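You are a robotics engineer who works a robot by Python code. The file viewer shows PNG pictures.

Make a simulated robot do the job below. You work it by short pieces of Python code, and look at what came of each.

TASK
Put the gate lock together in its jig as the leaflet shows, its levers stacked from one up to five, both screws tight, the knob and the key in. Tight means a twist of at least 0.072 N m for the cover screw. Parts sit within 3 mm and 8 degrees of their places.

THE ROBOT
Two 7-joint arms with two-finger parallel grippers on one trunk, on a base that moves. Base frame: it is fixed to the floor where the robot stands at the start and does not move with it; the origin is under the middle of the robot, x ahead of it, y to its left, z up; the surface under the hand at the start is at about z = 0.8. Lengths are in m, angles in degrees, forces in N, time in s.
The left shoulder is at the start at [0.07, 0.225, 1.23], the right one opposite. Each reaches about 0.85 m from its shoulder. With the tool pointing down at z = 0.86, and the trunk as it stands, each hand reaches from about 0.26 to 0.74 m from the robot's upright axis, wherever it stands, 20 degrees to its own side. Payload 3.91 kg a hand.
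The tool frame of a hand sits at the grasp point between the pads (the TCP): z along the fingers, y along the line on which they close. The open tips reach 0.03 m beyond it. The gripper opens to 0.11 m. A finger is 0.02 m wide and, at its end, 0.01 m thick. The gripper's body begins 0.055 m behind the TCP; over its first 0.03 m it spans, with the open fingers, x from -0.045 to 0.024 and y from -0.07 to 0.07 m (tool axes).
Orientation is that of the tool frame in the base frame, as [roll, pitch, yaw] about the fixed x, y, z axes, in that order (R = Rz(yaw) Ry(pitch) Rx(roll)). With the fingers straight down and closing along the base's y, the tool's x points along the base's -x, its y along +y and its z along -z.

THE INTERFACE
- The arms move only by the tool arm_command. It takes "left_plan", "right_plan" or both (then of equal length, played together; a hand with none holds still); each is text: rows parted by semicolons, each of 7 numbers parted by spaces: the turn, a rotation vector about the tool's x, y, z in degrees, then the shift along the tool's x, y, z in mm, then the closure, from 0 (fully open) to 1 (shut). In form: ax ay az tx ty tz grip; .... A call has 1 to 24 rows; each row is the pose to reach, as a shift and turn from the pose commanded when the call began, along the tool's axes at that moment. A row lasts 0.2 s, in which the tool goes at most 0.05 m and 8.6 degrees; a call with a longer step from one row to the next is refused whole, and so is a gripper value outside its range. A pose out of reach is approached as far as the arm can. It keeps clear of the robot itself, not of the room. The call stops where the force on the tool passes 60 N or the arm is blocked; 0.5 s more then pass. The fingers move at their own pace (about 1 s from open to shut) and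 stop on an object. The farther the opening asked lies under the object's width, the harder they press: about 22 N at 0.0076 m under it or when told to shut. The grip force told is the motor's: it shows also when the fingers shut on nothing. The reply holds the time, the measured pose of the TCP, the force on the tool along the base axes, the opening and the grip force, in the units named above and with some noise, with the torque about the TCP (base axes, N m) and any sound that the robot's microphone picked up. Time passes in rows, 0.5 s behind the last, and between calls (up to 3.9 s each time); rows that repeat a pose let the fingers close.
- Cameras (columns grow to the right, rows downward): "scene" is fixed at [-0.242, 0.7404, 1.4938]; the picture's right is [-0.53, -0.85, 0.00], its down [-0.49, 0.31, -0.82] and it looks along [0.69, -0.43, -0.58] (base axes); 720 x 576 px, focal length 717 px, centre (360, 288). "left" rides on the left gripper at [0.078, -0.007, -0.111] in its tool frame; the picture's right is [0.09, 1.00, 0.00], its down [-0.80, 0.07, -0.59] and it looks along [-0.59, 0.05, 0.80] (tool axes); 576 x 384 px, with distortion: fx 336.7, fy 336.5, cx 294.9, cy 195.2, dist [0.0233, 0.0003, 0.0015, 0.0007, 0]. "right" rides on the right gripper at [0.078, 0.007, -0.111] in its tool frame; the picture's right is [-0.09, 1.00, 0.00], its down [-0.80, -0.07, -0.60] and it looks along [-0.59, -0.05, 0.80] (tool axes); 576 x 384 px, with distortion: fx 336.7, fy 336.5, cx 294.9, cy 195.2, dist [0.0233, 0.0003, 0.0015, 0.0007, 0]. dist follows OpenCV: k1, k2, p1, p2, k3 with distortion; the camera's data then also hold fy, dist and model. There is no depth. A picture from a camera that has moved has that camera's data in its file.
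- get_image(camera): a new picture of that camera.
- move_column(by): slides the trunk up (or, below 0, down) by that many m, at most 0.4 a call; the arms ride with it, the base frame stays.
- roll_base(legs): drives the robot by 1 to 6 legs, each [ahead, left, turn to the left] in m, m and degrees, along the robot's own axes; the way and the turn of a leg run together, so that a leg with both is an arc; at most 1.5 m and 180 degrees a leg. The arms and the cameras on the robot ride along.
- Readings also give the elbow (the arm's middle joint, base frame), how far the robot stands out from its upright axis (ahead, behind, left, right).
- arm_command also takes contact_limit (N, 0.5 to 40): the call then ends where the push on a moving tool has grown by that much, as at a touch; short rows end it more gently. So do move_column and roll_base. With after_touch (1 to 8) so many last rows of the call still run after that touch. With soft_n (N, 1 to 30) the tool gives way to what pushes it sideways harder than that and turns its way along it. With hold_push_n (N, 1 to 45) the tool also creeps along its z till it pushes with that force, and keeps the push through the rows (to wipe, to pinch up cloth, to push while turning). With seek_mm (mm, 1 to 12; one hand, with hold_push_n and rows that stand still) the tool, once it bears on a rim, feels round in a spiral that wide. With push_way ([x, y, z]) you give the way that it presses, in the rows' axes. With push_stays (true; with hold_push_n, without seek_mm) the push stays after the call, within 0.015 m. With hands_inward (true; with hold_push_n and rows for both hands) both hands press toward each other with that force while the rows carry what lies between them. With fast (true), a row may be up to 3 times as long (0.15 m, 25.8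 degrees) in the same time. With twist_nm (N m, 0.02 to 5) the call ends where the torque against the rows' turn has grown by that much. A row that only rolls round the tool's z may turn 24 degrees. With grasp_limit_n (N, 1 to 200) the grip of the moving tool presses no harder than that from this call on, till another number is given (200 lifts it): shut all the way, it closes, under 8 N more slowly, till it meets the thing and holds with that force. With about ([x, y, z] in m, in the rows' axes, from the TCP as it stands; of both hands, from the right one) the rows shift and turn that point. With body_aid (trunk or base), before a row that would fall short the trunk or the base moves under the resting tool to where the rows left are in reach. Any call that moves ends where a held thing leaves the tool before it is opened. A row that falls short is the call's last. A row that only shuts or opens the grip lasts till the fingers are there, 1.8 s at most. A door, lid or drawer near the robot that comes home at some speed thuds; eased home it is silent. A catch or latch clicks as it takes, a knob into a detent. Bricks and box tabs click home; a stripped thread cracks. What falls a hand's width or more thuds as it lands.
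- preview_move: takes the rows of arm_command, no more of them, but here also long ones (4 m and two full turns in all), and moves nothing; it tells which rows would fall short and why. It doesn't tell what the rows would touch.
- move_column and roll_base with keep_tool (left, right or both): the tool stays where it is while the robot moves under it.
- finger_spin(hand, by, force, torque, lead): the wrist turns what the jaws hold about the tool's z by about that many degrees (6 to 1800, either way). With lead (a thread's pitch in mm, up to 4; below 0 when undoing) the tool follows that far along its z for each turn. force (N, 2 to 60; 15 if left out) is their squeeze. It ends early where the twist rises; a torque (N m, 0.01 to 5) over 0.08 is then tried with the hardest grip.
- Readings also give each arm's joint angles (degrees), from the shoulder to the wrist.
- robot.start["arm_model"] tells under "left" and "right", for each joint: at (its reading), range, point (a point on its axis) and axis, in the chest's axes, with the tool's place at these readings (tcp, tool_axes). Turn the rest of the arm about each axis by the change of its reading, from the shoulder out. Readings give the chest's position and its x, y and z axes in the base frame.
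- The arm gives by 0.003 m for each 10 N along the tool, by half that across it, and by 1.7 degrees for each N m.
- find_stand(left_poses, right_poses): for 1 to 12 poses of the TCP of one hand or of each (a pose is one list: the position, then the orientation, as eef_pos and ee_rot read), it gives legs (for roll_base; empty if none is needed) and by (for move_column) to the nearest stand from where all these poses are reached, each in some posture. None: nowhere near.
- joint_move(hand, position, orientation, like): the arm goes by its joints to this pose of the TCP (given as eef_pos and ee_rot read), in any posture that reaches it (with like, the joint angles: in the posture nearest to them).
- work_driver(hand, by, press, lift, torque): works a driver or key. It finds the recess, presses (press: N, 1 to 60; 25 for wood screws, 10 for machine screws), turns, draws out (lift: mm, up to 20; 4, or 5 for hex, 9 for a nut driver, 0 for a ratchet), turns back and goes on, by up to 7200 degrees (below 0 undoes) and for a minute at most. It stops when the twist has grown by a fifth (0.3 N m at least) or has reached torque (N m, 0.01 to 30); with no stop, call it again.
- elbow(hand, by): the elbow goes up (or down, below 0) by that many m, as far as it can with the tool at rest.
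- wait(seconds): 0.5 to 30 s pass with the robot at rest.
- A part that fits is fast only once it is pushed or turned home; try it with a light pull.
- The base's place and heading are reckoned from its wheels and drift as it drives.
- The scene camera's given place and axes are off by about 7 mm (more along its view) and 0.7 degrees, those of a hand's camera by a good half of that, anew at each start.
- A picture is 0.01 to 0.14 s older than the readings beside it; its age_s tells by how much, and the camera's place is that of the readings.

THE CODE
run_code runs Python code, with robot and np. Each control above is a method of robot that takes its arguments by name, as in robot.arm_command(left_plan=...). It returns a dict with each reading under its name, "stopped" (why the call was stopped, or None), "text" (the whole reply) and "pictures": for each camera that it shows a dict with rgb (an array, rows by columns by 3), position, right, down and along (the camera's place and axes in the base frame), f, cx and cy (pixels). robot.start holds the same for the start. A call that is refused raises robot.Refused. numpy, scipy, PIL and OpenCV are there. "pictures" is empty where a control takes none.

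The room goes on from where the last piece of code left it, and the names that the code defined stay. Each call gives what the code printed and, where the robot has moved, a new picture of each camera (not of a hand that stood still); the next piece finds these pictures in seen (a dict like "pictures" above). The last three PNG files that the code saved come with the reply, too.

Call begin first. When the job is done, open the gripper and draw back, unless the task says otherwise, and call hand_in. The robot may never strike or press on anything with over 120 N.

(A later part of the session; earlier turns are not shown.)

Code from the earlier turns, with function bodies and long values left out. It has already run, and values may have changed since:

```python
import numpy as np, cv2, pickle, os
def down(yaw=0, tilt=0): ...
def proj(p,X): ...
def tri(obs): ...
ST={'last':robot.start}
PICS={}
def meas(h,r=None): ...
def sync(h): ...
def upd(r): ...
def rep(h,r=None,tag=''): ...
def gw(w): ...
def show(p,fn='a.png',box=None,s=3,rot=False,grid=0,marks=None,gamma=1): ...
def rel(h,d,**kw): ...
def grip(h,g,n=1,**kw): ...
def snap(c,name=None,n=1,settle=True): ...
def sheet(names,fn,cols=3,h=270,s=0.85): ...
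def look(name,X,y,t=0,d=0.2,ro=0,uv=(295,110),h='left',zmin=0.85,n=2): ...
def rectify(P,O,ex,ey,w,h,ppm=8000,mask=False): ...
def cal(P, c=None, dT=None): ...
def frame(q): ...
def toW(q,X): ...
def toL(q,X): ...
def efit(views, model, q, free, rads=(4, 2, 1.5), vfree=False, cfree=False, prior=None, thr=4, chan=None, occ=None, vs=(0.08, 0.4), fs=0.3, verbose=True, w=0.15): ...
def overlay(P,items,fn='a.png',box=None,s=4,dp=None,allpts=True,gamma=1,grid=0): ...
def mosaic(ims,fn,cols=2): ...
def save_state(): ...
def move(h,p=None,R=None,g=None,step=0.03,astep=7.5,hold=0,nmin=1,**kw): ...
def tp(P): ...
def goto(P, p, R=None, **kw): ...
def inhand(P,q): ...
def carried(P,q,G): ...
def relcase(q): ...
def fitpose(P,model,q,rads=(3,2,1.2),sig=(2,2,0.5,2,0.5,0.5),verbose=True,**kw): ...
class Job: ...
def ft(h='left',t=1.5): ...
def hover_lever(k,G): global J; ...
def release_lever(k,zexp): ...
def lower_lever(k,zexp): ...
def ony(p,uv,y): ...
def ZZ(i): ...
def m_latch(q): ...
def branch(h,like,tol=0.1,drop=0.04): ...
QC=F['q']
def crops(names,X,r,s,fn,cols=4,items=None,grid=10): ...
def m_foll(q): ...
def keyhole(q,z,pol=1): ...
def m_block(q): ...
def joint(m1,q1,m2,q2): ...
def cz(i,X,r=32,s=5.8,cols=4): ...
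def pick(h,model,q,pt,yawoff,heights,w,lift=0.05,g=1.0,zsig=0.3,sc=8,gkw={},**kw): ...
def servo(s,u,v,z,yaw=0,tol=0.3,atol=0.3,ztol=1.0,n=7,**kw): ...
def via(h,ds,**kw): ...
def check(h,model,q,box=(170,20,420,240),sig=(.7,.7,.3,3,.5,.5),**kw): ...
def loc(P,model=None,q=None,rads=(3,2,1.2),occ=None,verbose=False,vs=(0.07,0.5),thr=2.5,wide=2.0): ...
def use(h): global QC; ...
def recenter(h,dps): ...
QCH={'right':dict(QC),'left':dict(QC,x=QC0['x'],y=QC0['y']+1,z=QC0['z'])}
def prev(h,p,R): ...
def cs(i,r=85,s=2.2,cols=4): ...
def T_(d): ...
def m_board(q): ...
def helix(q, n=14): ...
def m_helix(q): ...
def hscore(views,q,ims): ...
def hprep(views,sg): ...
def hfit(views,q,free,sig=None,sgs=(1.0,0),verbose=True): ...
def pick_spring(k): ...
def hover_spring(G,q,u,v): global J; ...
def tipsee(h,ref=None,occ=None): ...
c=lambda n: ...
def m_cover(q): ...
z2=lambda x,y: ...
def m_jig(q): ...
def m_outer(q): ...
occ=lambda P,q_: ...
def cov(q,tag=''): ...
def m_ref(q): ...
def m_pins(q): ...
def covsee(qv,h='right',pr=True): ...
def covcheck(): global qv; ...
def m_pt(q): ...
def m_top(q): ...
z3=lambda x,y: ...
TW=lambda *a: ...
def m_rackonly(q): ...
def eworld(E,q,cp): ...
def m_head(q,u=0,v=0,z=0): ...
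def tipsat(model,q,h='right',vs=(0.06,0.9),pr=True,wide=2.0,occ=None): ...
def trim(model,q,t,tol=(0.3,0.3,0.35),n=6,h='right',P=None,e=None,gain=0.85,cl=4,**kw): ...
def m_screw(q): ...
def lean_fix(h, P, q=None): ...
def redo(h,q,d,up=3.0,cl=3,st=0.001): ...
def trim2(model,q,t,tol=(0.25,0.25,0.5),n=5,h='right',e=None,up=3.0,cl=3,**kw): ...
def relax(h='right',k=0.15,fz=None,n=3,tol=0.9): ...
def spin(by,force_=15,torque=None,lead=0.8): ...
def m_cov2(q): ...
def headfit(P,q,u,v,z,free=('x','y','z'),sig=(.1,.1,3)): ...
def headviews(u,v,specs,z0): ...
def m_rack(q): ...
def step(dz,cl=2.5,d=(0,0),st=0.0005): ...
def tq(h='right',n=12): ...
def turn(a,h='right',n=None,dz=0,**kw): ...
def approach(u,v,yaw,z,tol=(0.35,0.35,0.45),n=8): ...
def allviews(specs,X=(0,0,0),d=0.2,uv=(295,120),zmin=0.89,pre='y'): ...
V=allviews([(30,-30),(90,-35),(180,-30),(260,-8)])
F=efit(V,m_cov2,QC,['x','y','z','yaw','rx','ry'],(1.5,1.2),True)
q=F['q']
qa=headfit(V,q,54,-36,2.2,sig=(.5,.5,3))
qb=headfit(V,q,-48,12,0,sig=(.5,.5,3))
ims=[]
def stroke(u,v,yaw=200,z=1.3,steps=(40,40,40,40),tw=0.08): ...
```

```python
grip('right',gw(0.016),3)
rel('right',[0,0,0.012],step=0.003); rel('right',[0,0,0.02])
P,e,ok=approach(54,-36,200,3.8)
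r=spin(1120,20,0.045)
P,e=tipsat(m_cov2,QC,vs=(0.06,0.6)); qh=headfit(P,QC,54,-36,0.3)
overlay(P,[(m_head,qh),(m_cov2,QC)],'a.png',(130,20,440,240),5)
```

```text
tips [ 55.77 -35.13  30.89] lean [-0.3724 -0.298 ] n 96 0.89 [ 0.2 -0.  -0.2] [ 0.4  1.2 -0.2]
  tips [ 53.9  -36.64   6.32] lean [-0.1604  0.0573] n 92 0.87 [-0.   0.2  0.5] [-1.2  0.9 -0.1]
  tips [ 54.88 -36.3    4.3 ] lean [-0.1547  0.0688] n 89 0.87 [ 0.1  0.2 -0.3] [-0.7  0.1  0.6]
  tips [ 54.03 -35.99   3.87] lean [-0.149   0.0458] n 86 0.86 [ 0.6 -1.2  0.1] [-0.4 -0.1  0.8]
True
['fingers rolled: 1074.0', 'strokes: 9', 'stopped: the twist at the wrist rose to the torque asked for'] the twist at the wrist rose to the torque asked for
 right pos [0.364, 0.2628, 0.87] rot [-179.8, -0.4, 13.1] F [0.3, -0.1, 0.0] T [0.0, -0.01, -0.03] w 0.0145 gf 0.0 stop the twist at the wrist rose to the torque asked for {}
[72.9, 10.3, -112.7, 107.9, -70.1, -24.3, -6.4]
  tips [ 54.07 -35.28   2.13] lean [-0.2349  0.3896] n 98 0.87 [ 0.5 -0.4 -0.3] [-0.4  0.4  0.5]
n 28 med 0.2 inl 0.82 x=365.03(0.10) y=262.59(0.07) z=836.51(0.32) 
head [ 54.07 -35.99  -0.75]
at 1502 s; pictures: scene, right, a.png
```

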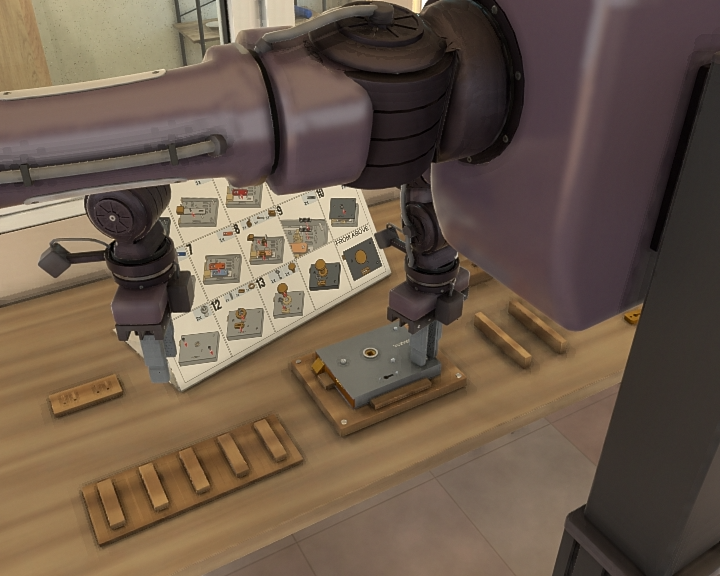

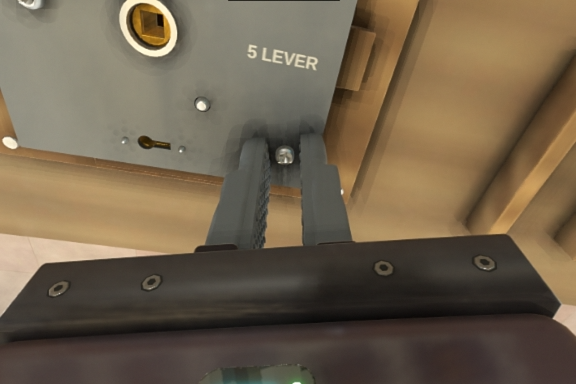

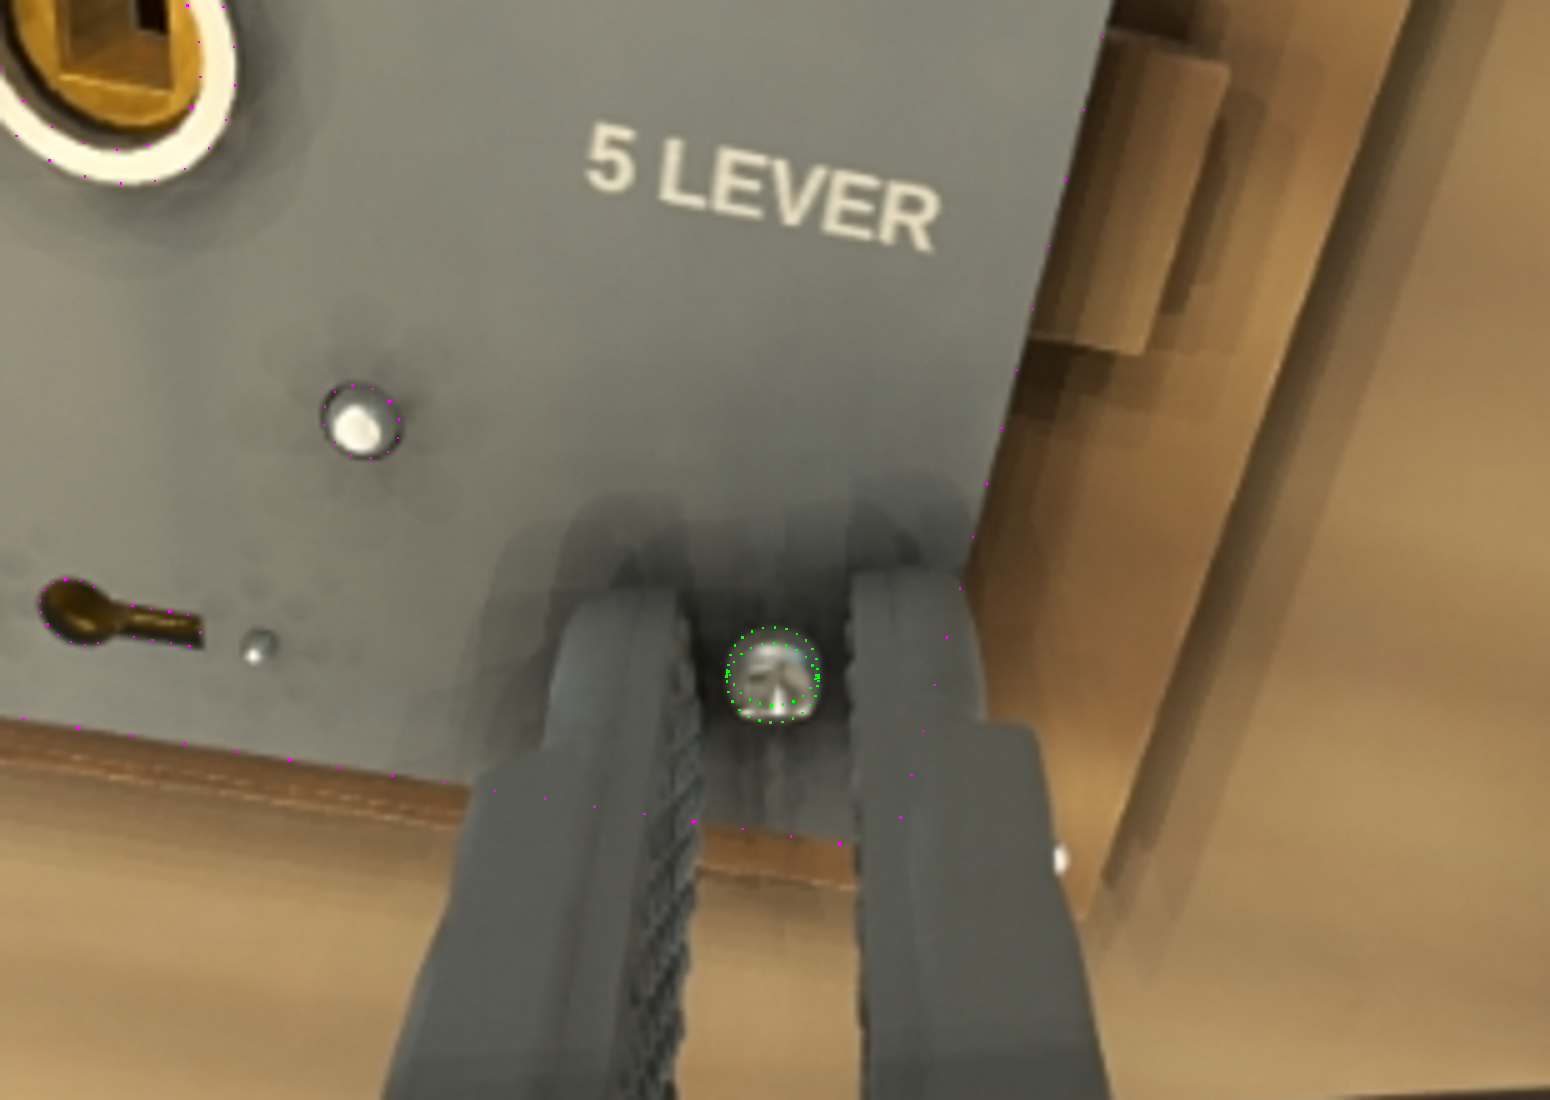

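```python
save_state()
rel('right',[0,0,0.012],step=0.003); rel('right',[0,0,0.08],g=0.0)
move('right',[0.42,0.05,0.97],down(150))
Xd=np.array([0.395,-0.205,0.81])
for n in ('da','db','dc','dd'): PICS.pop(n,None)
look('da',Xd,75,5,0.25,0,uv=(295,110),h='right',zmin=0.90,n=3)
look('db',Xd,165,10,0.25,0,uv=(295,120),h='right',zmin=0.90,n=3)
look('dc',Xd,255,0,0.25,0,uv=(295,110),h='right',zmin=0.90,n=3)
sheet([n for n in ('da','db','dc') if n in PICS],'a.png',2,270,1.6)
```

```text
da [ 0.3925 -0.2097  0.9315] [95.5, 96.4, -119.8, 111.1, -69.8, -13.5, 28.7] [0.0931, 0.2622, 1.3194]
db [ 0.3959 -0.2071  0.9313] [88.1, 106.0, -114.9, 117.3, -56.3, -15.2, -68.8] [0.0927, 0.2619, 1.3163]
dc [ 0.4003 -0.1901  0.9306] [78.2, 95.6, -103.7, 112.3, -65.9, -8.6, -149.9] [0.0928, 0.2619, 1.3163]
at 1518 s; pictures: scene, right, a.png
```

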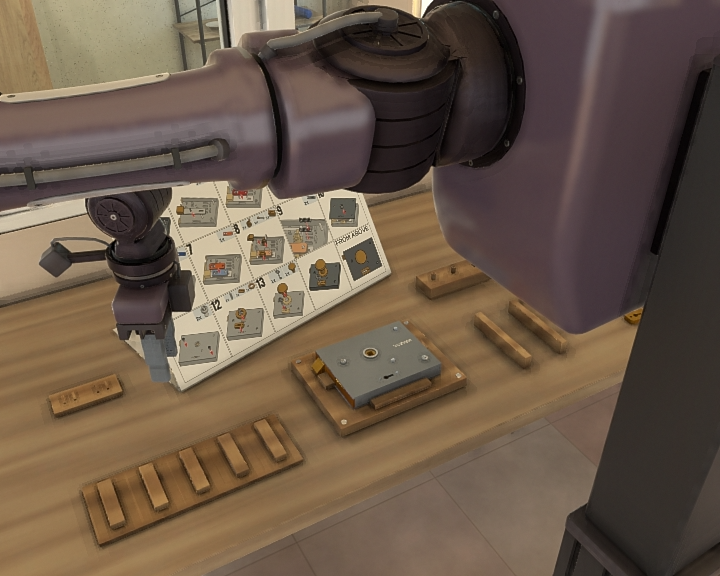

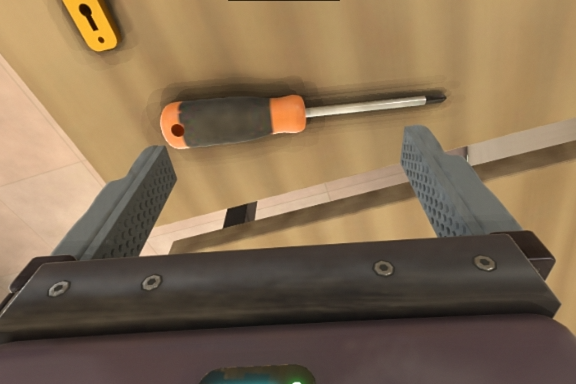

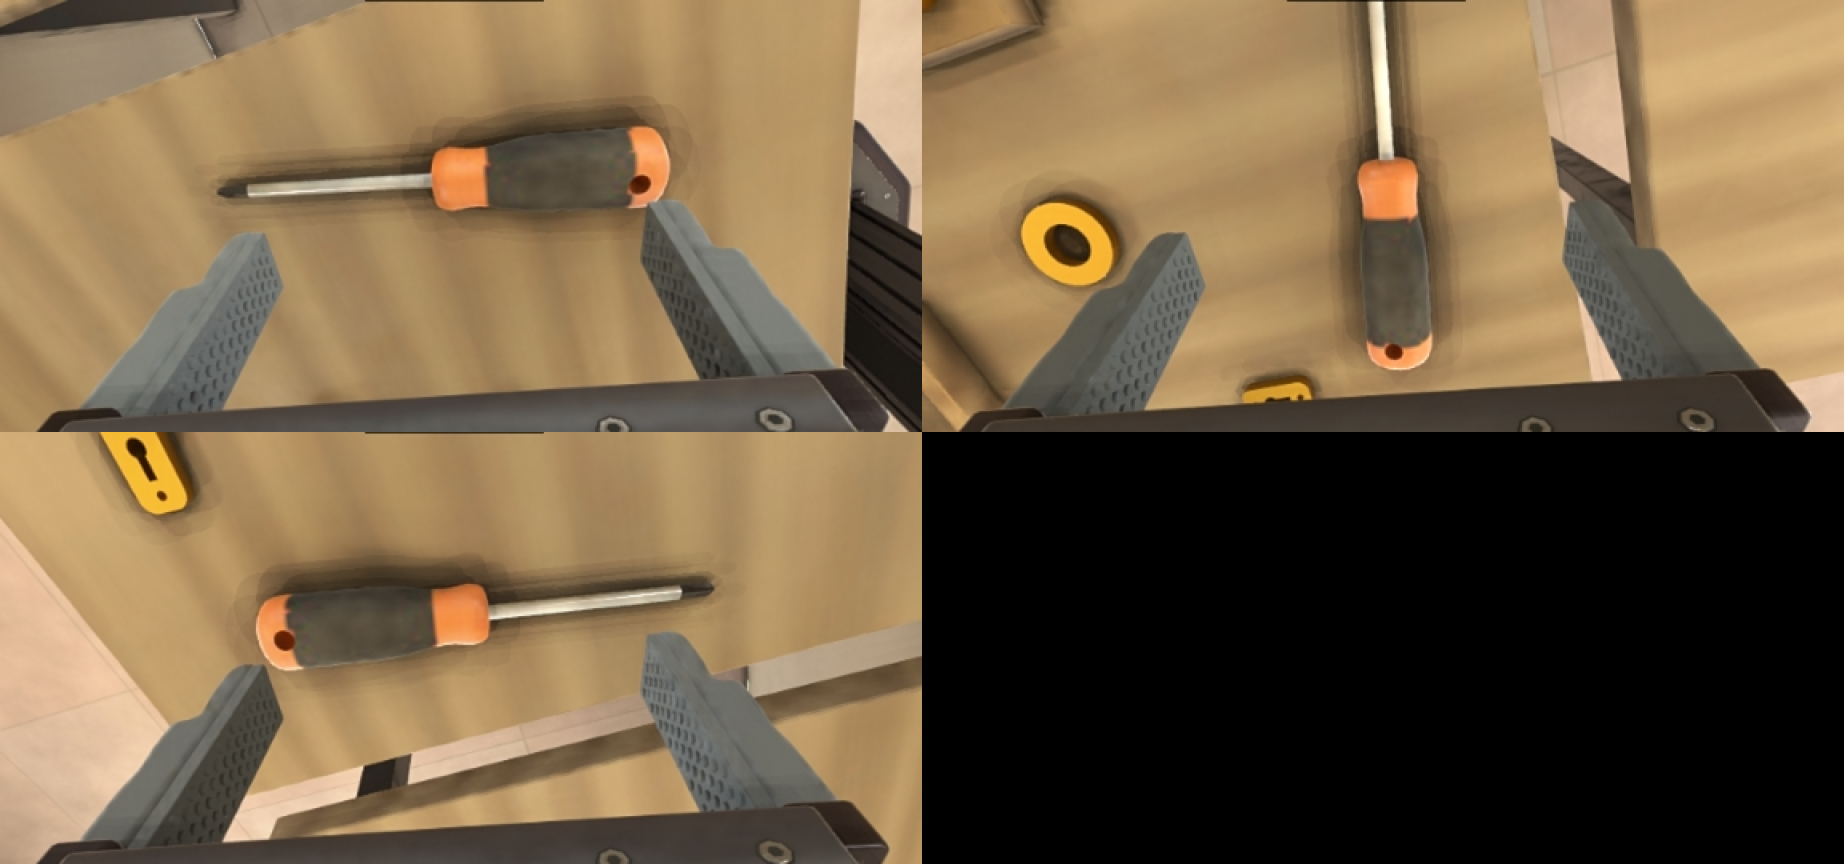

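```python
tip,e=TW(('da',216,191),('dc',715,590)); print(tip,e)
sh,e=TW(('da',248,190),('dc',682,592)); print(sh,e)
fr,e=TW(('da',432,181),('dc',489,612),('db',1385,160)); print(fr,e)
en,e=TW(('da',669,165),('dc',257,633)); print(en,e)
ho,e=TW(('da',640,185),('dc',284,640),('db',1394,351)); print(ho,e)
ax=(tip-en)/np.linalg.norm(tip-en); print(ax,np.linalg.norm(tip-en),np.linalg.norm(tip-fr),np.degrees(np.arctan2(ax[1],ax[0])))
ims=[]
for n in ('da','dc'):
    Q=c(n); mid=(tip+en)/2; vdir=mid-Q['position']; ey=np.cross(ax,vdir); ey/=np.linalg.norm(ey)
    im=rectify(dict(Q,rgb=PICS[n]['rgb']),mid,ax,ey,0.22,0.05,8000); ims.append(show(im,None,None,1,grid=80))
mosaic(ims,'a.png',1)
```

```text
[ 0.5075 -0.24    0.8032] [array([ 0.8, -0.1]), array([0.8, 0.1])]
[ 0.4931 -0.2354  0.8035] [array([ 0.6, -0.1]), array([0.6, 0.1])]
[ 0.4083 -0.2112  0.8104] [array([1.4, 0.6]), array([0.6, 0.2]), array([ 0.5, -0.9])]
[ 0.3065 -0.1831  0.8134] [array([1.4, 0.2]), array([ 1.4, -0.1])]
[ 0.3235 -0.1852  0.8286] [array([ 0.6, -0.1]), array([ 0.9, -0.1]), array([-0.2,  0.3])]
[ 0.9611 -0.272  -0.0488] 0.20922269314050712 0.10361314781299838 -15.804411275185496
at 1518 s; pictures: a.png
```

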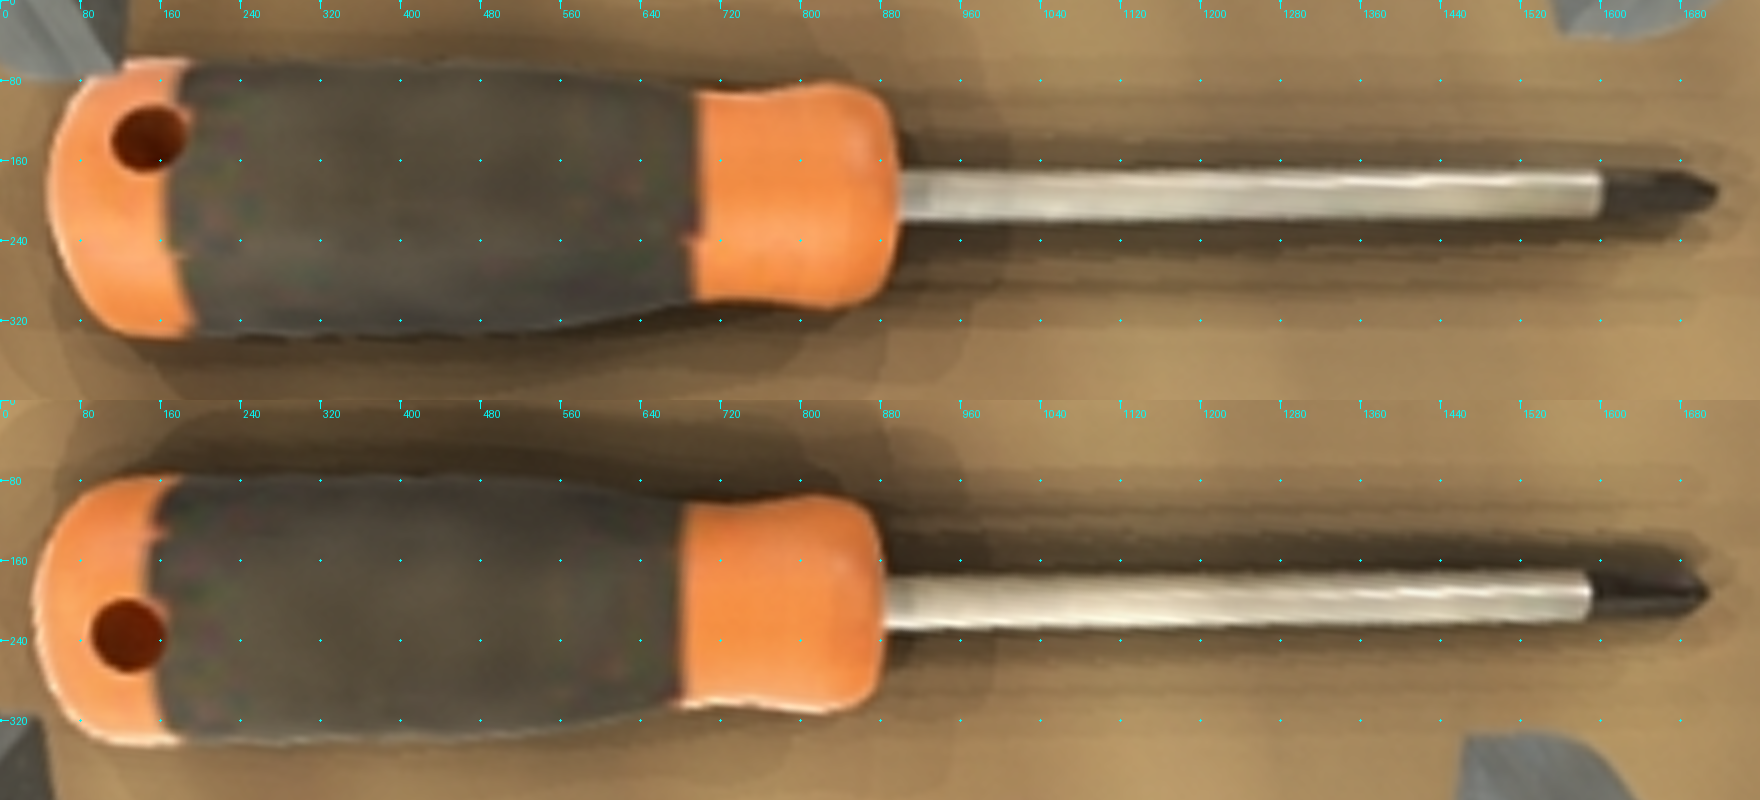

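```python
s='''
def esil(s0,s1,r0,r1,n,pol=0):
    u=np.linspace(s0,s1,n); r=np.linspace(r0,r1,n); o=np.zeros(n)
    return np.vstack([np.c_[u,o,o,o+1,o,o,o+s,r,o,o+2,o+pol] for s in (-1,1)])
def ering(s,r,n,mode,pol,sg=1):
    # a ring round the u axis, whose edge normal is along u
    a=np.radians((np.arange(n)+.5)*360/n); c,sn=np.cos(a),np.sin(a); o=np.zeros(n)
    return np.c_[o+s,r*c,r*sn,o,-sn,c,o+sg*0.3,c,sn,o+mode,o+pol]
def m_drv(q):
    # origin: front of the handle; u toward the tip
    return np.vstack([esil(-90,-48,q['r1'],q['r1'],10),esil(-23,-17,q['r2'],q['r2'],3),esil(-9,-8,q['r3'],q['r3'],2),esil(6,84,q['r4'],q['r4'],20,1),
       ering(q['s1'],q['r4'],10,3,1),ering(q['s2'],q['r2'],20,3,-1)])
'''
open('lib20.py','w').write(s); exec(s)
V=[PICS[n] for n in ('da','db','dc')]
q=dict(x=408.3,y=-211.2,z=810.4,yaw=-15.8+90,rx=0,ry=3,r1=16.7,r2=12.7,r3=13.6,r4=3,s1=88,s2=-25)
F=efit(V,m_drv,q,['x','y','z','yaw','ry','r1','r2','r3','r4','s1'],(3,2,1.2),True,thr=3); QD=F['q']
for P,dp in zip(V,F['dps']): P['dp']=dp
print(toL(QD,tri([(c('da'),z3(216,191)),(c('dc'),z3(715,590))])[0]),toL(QD,tri([(c('da'),z3(669,165)),(c('dc'),z3(257,633))])[0]))
mosaic([overlay(P,[(m_drv,QD)],None,(110,0,470,240),2.6) for P in V],'a.png',2)
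Rh=down(90,-90); print(Rh.round(2))
for X in ([0.40,0.153,0.968],[0.44,0.153,0.968]):
    print(prev('right',X,Rh))
print(prev('left',[0.40,0.17,1.10],down(-90))); print(prev('left',[0.40,0.17,1.02],down(-90)))
print(prev('left',toW(QC,[54,-36,185]),down(-90))); print(prev('left',toW(QC,[-48,12,185]),down(-90)))
```

```text
n 223 med 0.17 inl 0.84 x=408.42(0.36) y=-211.81(0.32) z=809.58(1.02) yaw=74.62(0.07) ry=3.25(0.23) r1=16.61(0.11) r2=12.63(0.15) r3=13.62(0.19) r4=3.04(0.06) s1=86.45(0.56) 
[103.2263  -0.766   -0.5609] [-105.9623    0.7247   -2.176 ]
[[-0. -1.  0.]
 [-0.  0.  1.]
 [-1.  0. -0.]]
every row is in reach
every row is in reach
every row is in reach
every row is in reach
every row is in reach
every row is in reach
at 1518 s; pictures: scene, a.png
```

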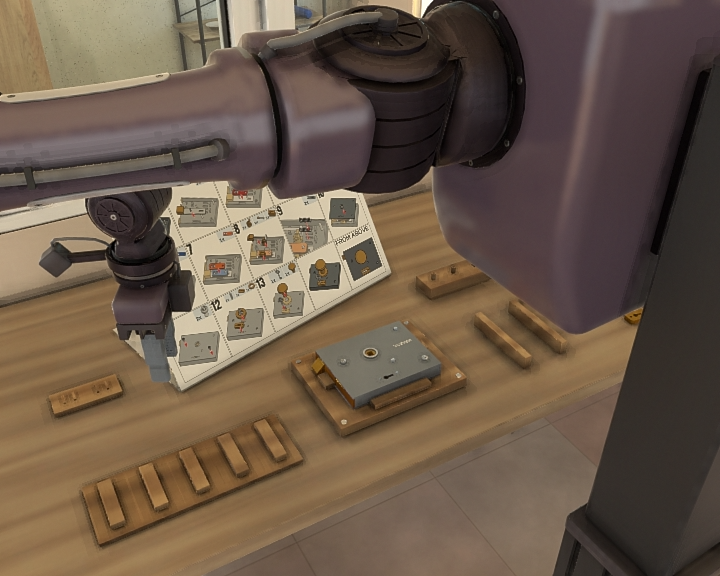

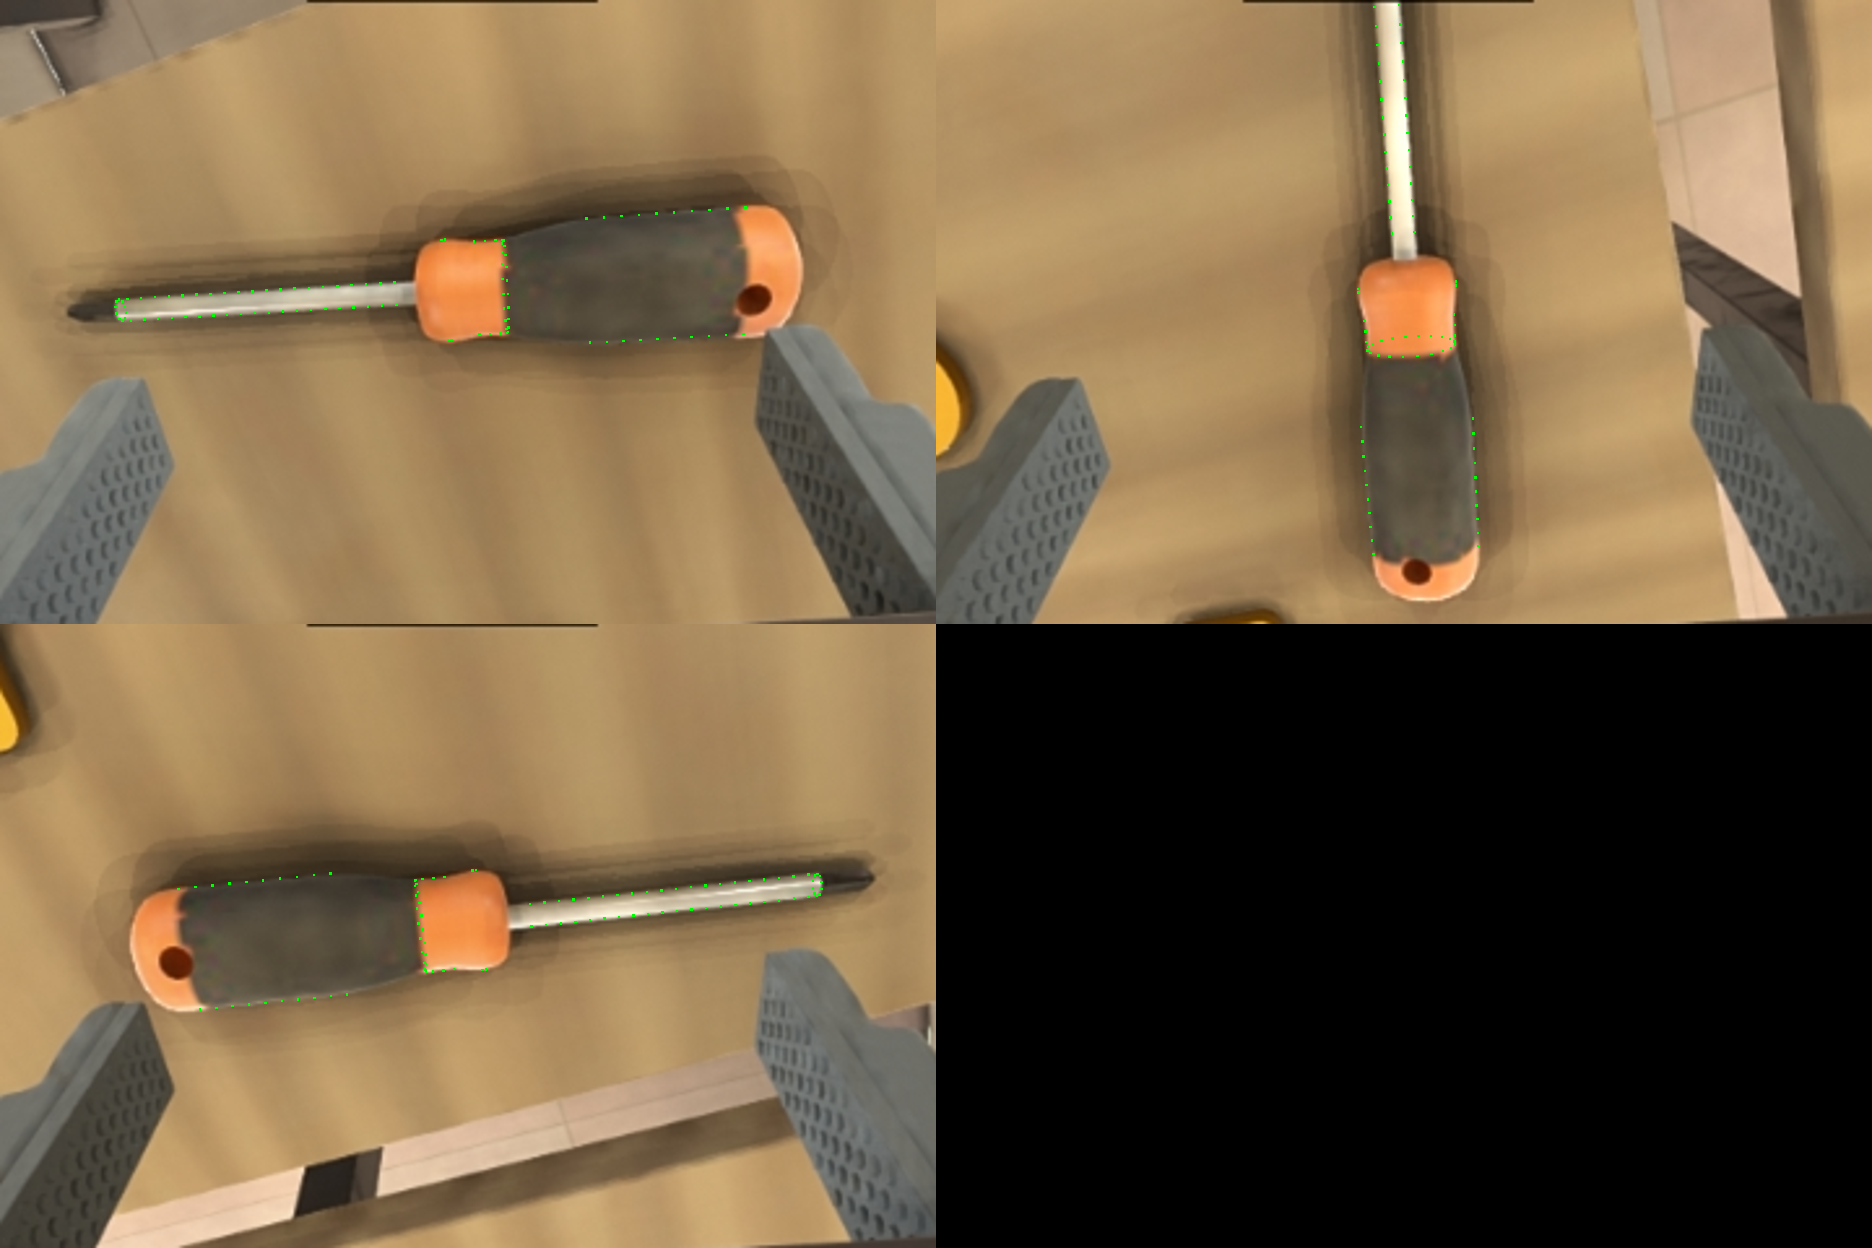

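```python
move('right',[0.40,-0.20,0.95],down(150))
look('dd',Xd,75,-40,0.22,0,uv=(295,110),h='right',zmin=0.88,n=3)
V=[PICS[n] for n in ('da','db','dc','dd')]
F=efit(V,m_drv,QD,['x','y','z','yaw','ry','r1','r2','r3','r4','s1'],(5,3,2,1.2),True,thr=3); QD=F['q']
for P,dp in zip(V,F['dps']): P['dp']=dp; print(dp.round(2))
overlay(V[-1],[(m_drv,QD)],'a.png',(90,20,490,200),4.4)
```

```text
dd [ 0.3784 -0.2659  0.9094] [65.3, 94.2, -107.5, 76.4, -48.6, 50.7, 0.8] [0.0918, 0.2607, 1.3126]
n 281 med 0.2 inl 0.83 x=408.74(0.29) y=-211.68(0.31) z=810.82(0.55) yaw=74.54(0.07) ry=3.06(0.13) r1=16.06(0.11) r2=12.53(0.14) r3=13.55(0.20) r4=3.02(0.06) s1=85.76(0.33) 
[ 0.06  0.01  0.02 -0.04  0.38  0.01]
[ 0.01  0.01 -0.02 -0.04  0.06 -0.  ]
[-0.06 -0.03  0.03  0.25 -0.3   0.12]
[-0.03  0.02  0.02 -0.17 -0.13 -0.13]
at 1525 s; pictures: scene, right, a.png
```

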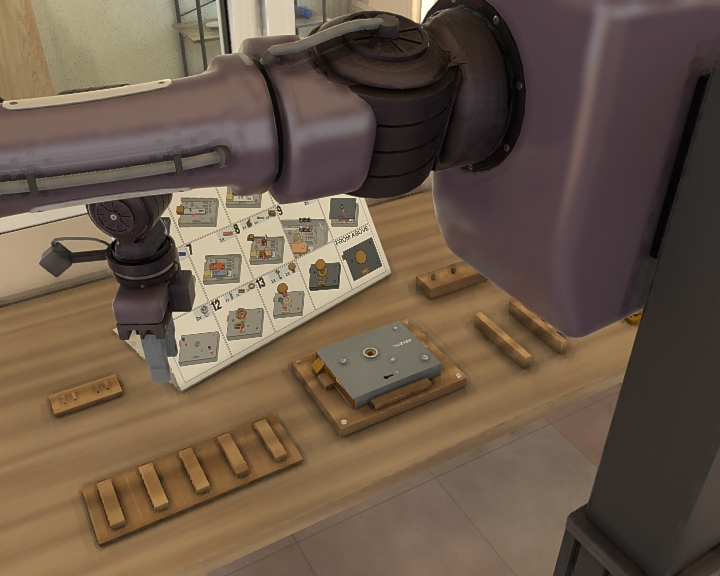

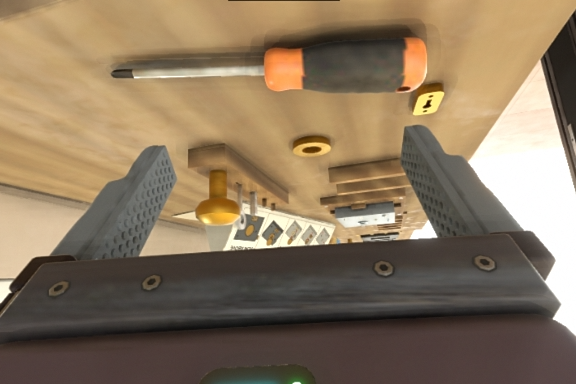

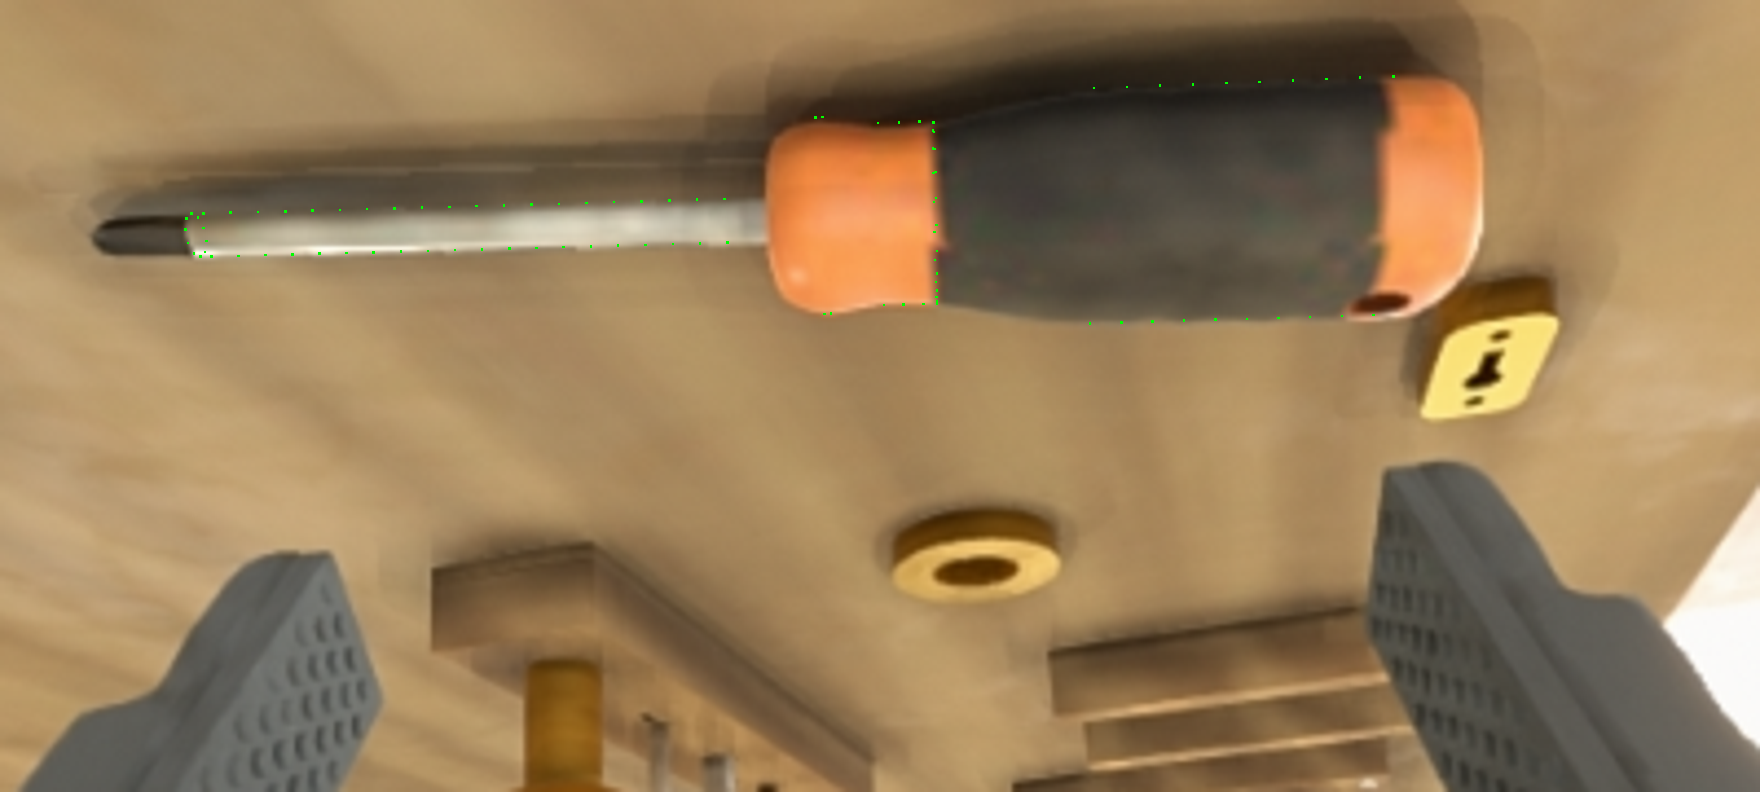

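```python
QD0=dict(QD)
Rg=down(QD['yaw']+90,-QD['ry'])
print((frame(QD)[1].T@Rg).round(3))
def tcp_for(q,pt): return toW(q,pt)
move('right',[0.39,-0.21,0.93],down(130),g=gw(0.055))
move('right',toW(QD,[-19,0,30+25]),Rg)
P=snap('right','h',2); q=fitpose(P,m_drv,QD,sig=(2,2,.4,2,.1,.2),thr=3); print(toL(q,tp(P)[0]))
r=goto(P,toW(q,[-19,0,30-9]),Rg,step=0.004,contact_limit=4,hold=1); print(r['stopped'])
P=snap('right','h',2); q=fitpose(P,m_drv,q,sig=(2,2,.4,2,.1,.2),thr=3); print(toL(q,tp(P)[0])); rep('right')
overlay(P,[(m_drv,q)],'a.png',(130,0,450,260),4)
```

```text
[[ 1.  0.  0.]
 [ 0. -1. -0.]
 [-0.  0. -1.]]
n 49 med 0.29 inl 0.84 x=408.64(1.92) y=-212.18(0.54) z=810.86(0.38) yaw=74.70(0.10) rx=0.00(0.10) ry=3.07(0.20) 
[-18.1036  -0.0462  54.1305]
None
n 38 med 0.37 inl 0.76 x=409.01(1.92) y=-211.08(0.54) z=810.91(0.37) yaw=74.62(0.12) rx=0.00(0.10) ry=3.07(0.20) 
[-20.5442   0.5392  22.1398]
 right pos [0.3899, -0.2048, 0.8345] rot [180.0, 3.1, -15.6] F [-0.3, -0.4, 0.5] T [0.0, -0.01, 0.05] w 0.0547 gf 0.0 stop None {}
at 1532 s; pictures: scene, right, a.png
```

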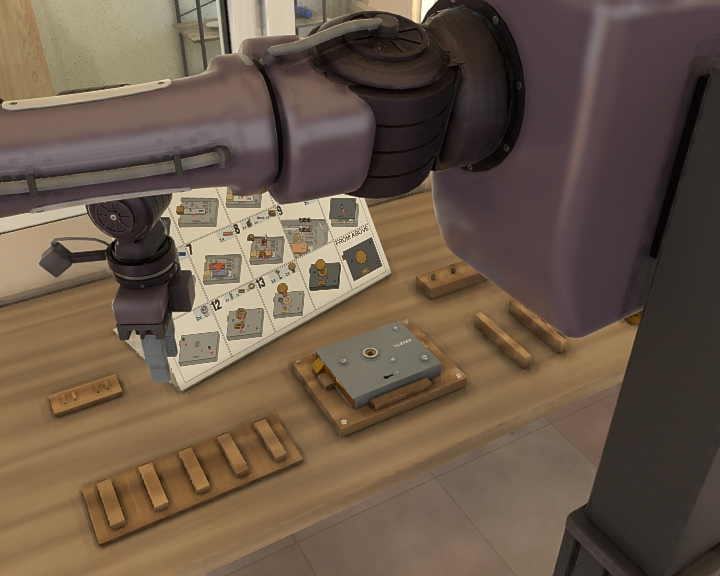

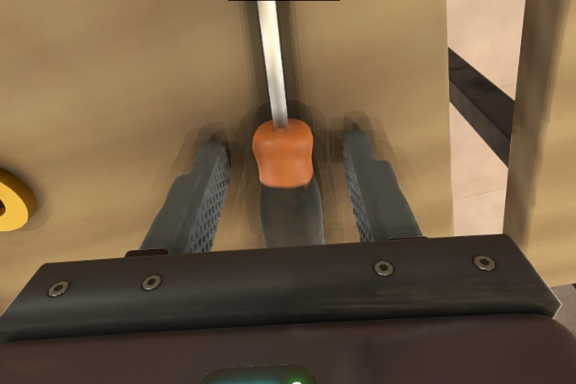

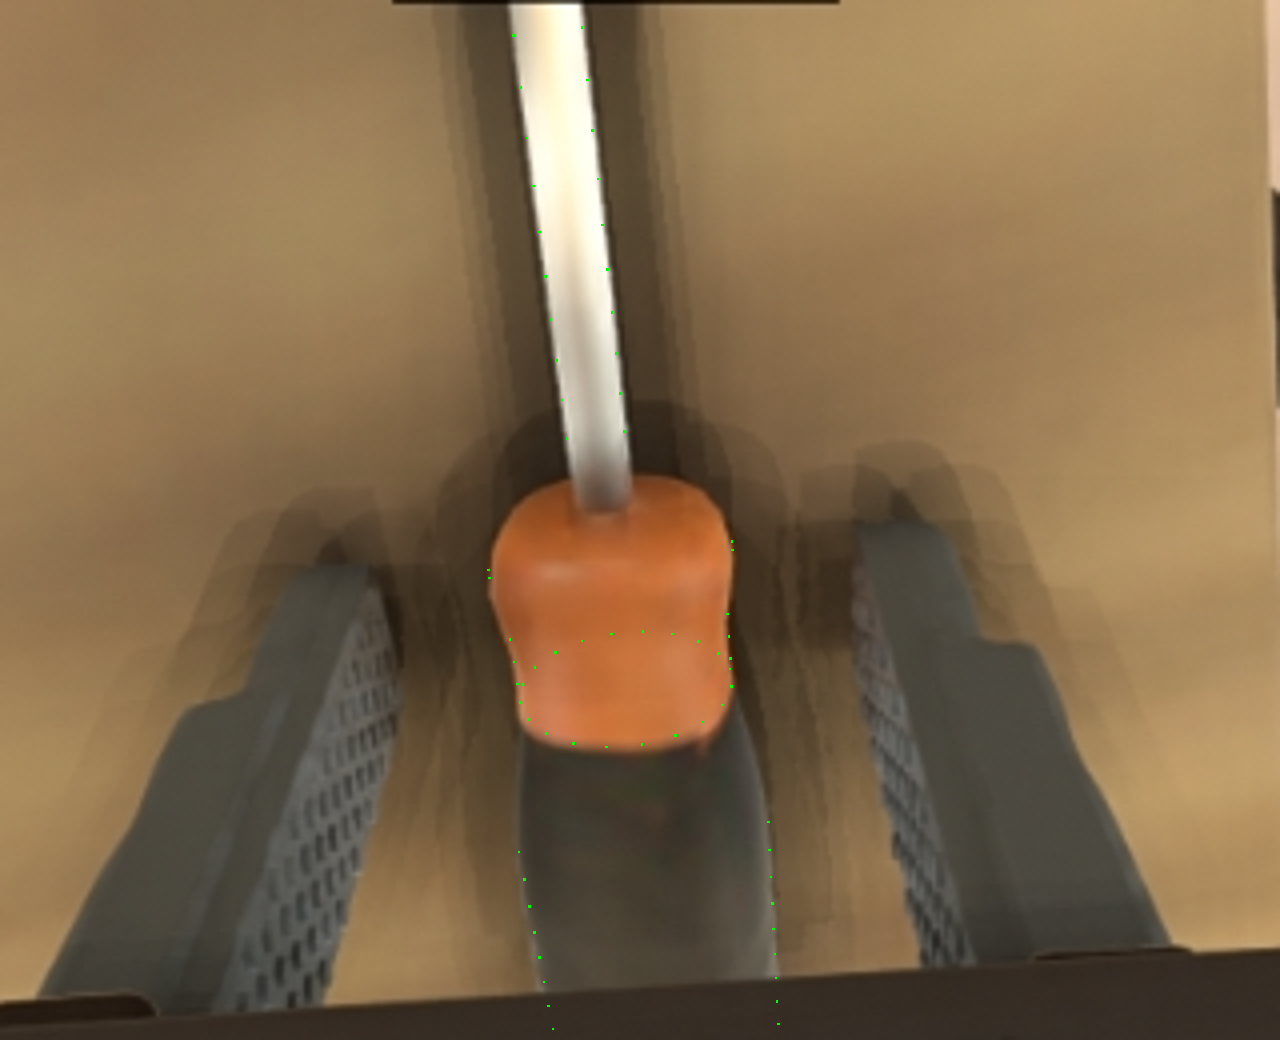

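```python
r=goto(P,toW(q,[-19.5,0,30-9.3]),None,step=0.001,contact_limit=3,hold=1); print(r['stopped'])
P=snap('right','h',2); q=fitpose(P,m_drv,q,sig=(.5,2,.4,2,.1,.2),thr=3); Gd=inhand(P,q); print(Gd[0]*1000)
PICK=(meas('right'),dict(q))
grip('right',1.0,7); rep('right')
rel('right',[0,0,0.01],step=0.002); rel('right',[0,0,0.04],step=0.01); print(ft('right')); rep('right')
P=snap('right','h',2); q=fitpose(P,m_drv,carried(P,q,Gd),sig=(.5,2,1,2,.1,2),thr=3); g=inhand(P,q); print(g[0]*1000,g[1].round(3))
overlay(P,[(m_drv,q)],'a.png',(130,0,450,260),4)
```

```text
None
n 37 med 0.28 inl 0.7 x=409.00(0.50) y=-211.88(0.16) z=810.99(0.37) yaw=74.53(0.14) rx=-0.00(0.10) ry=3.07(0.20) 
[18.4921 -0.2023 20.4146]
 right pos [0.3909, -0.2069, 0.833] rot [-179.9, 3.1, -15.6] F [-0.5, -0.4, 0.0] T [-0.02, -0.01, 0.0] w 0.0267 gf 22.4 stop None {}
(array([-0.2, -0.1, -0.5]), array([0.02, 0.01, 0.  ]))
 right pos [0.3916, -0.2071, 0.8822] rot [-179.7, 3.2, -15.5] F [-0.2, -0.1, -0.5] T [0.02, 0.01, 0.0] w 0.0267 gf 22.3 stop None {}
n 23 med 0.39 inl 0.91 x=409.42(0.50) y=-212.36(0.23) z=861.00(0.97) yaw=74.32(0.33) rx=0.28(0.10) ry=2.63(1.79) 
[18.5429  0.0552 20.0448] [[ 1.     0.002 -0.01 ]
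 [ 0.002 -1.     0.001]
 [-0.01  -0.001 -1.   ]]
at 1540 s; pictures: scene, right, a.png
```

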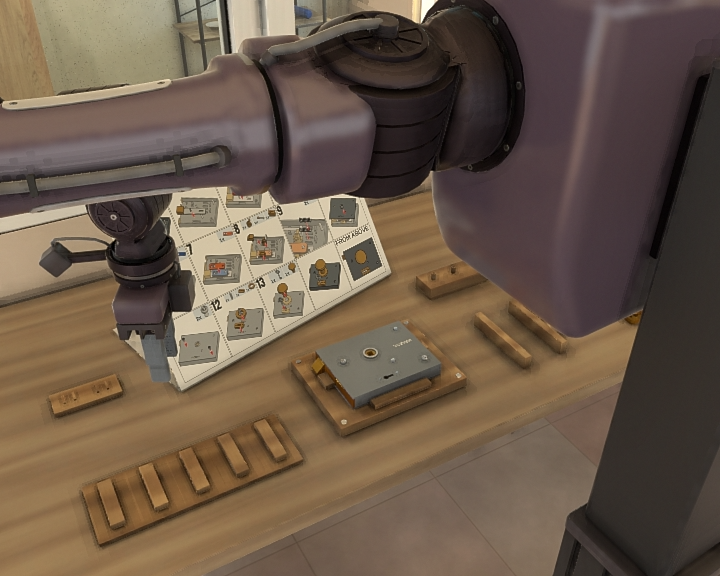

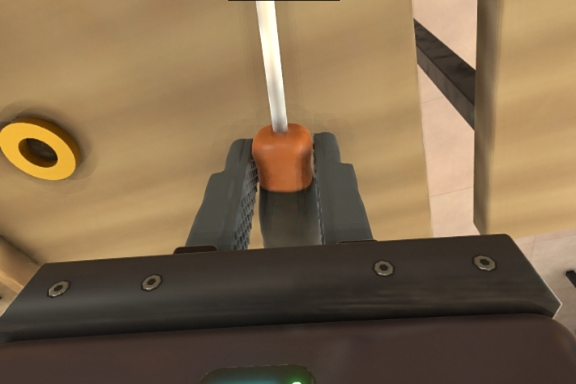

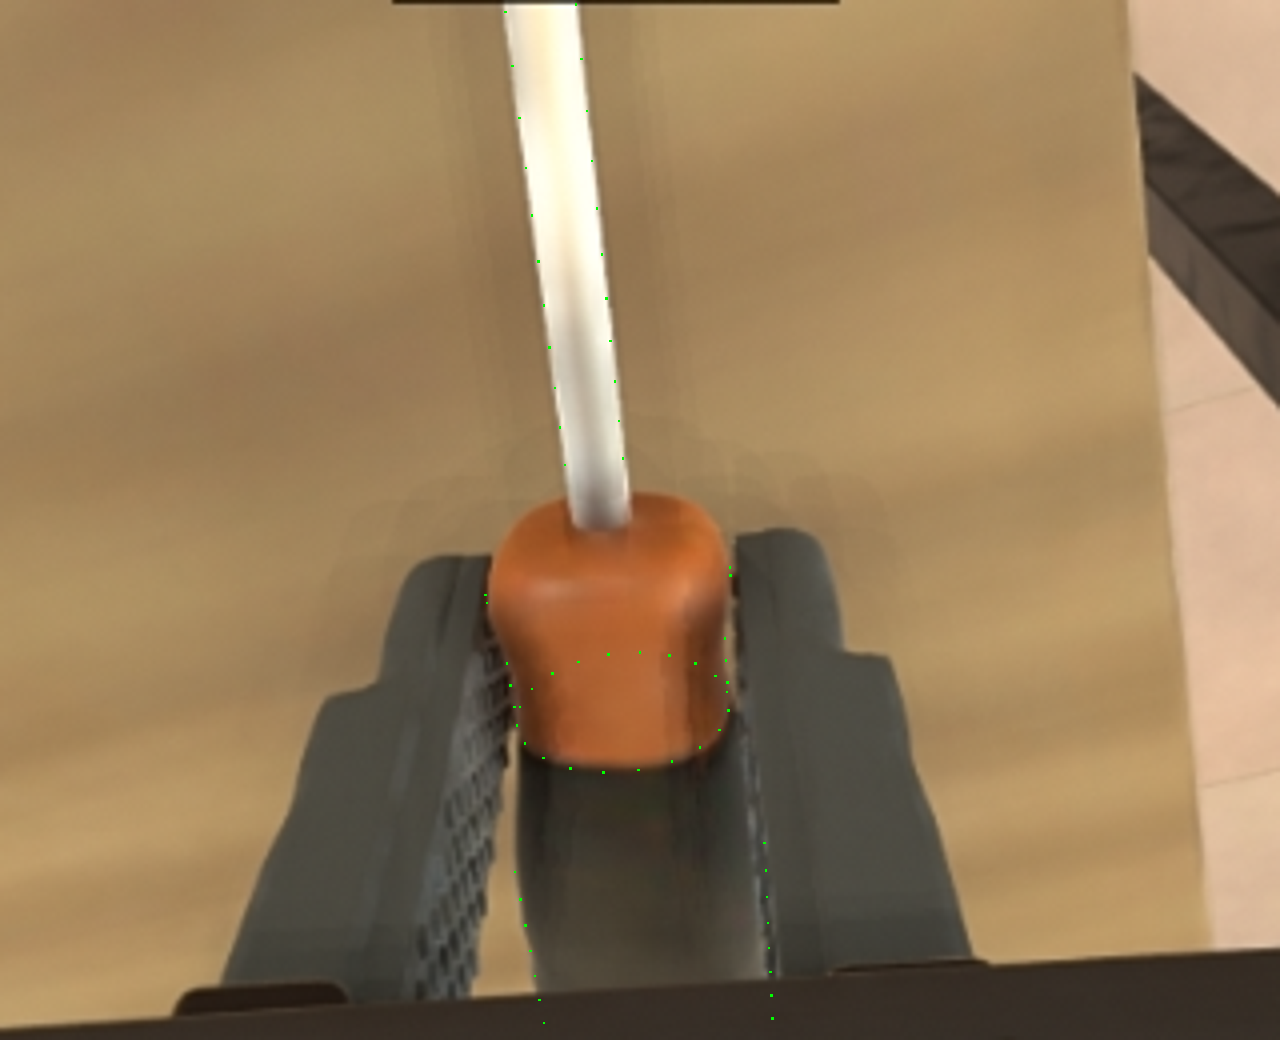

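```python
Gd=(np.array([0.0185,0,0.0203]),Gd[1])
move('right',[0.39,-0.19,1.0],down(164))
move('right',[0.41,-0.02,1.04],down(90))
move('right',[0.41,0.06,1.04],down(90,-45))
print(ST['last']['right_joint angles'],ST['last']['right_elbow'])
move('right',[0.41,0.13,1.04],down(90,-90))
rep('right'); print(ST['last']['right_joint angles'],ST['last']['right_elbow'],ST['last']['chest position'])
```

```text
[-23.4, 73.3, 15.7, 129.9, -67.6, 20.2, 35.7] [0.1461, -0.2521, 1.227]
 right pos [0.4089, 0.1304, 1.0394] rot [55.7, 89.6, 145.9] F [-0.2, 0.7, -1.1] T [0.01, 0.03, 0.0] w 0.0267 gf 22.0 stop None {}
[-17.2, 53.8, -5.4, 113.7, -57.6, 46.1, 18.0] [0.1296, -0.2036, 1.1344] [0.0918, 0.2607, 1.3107]
at 1550 s; pictures: scene, right
```

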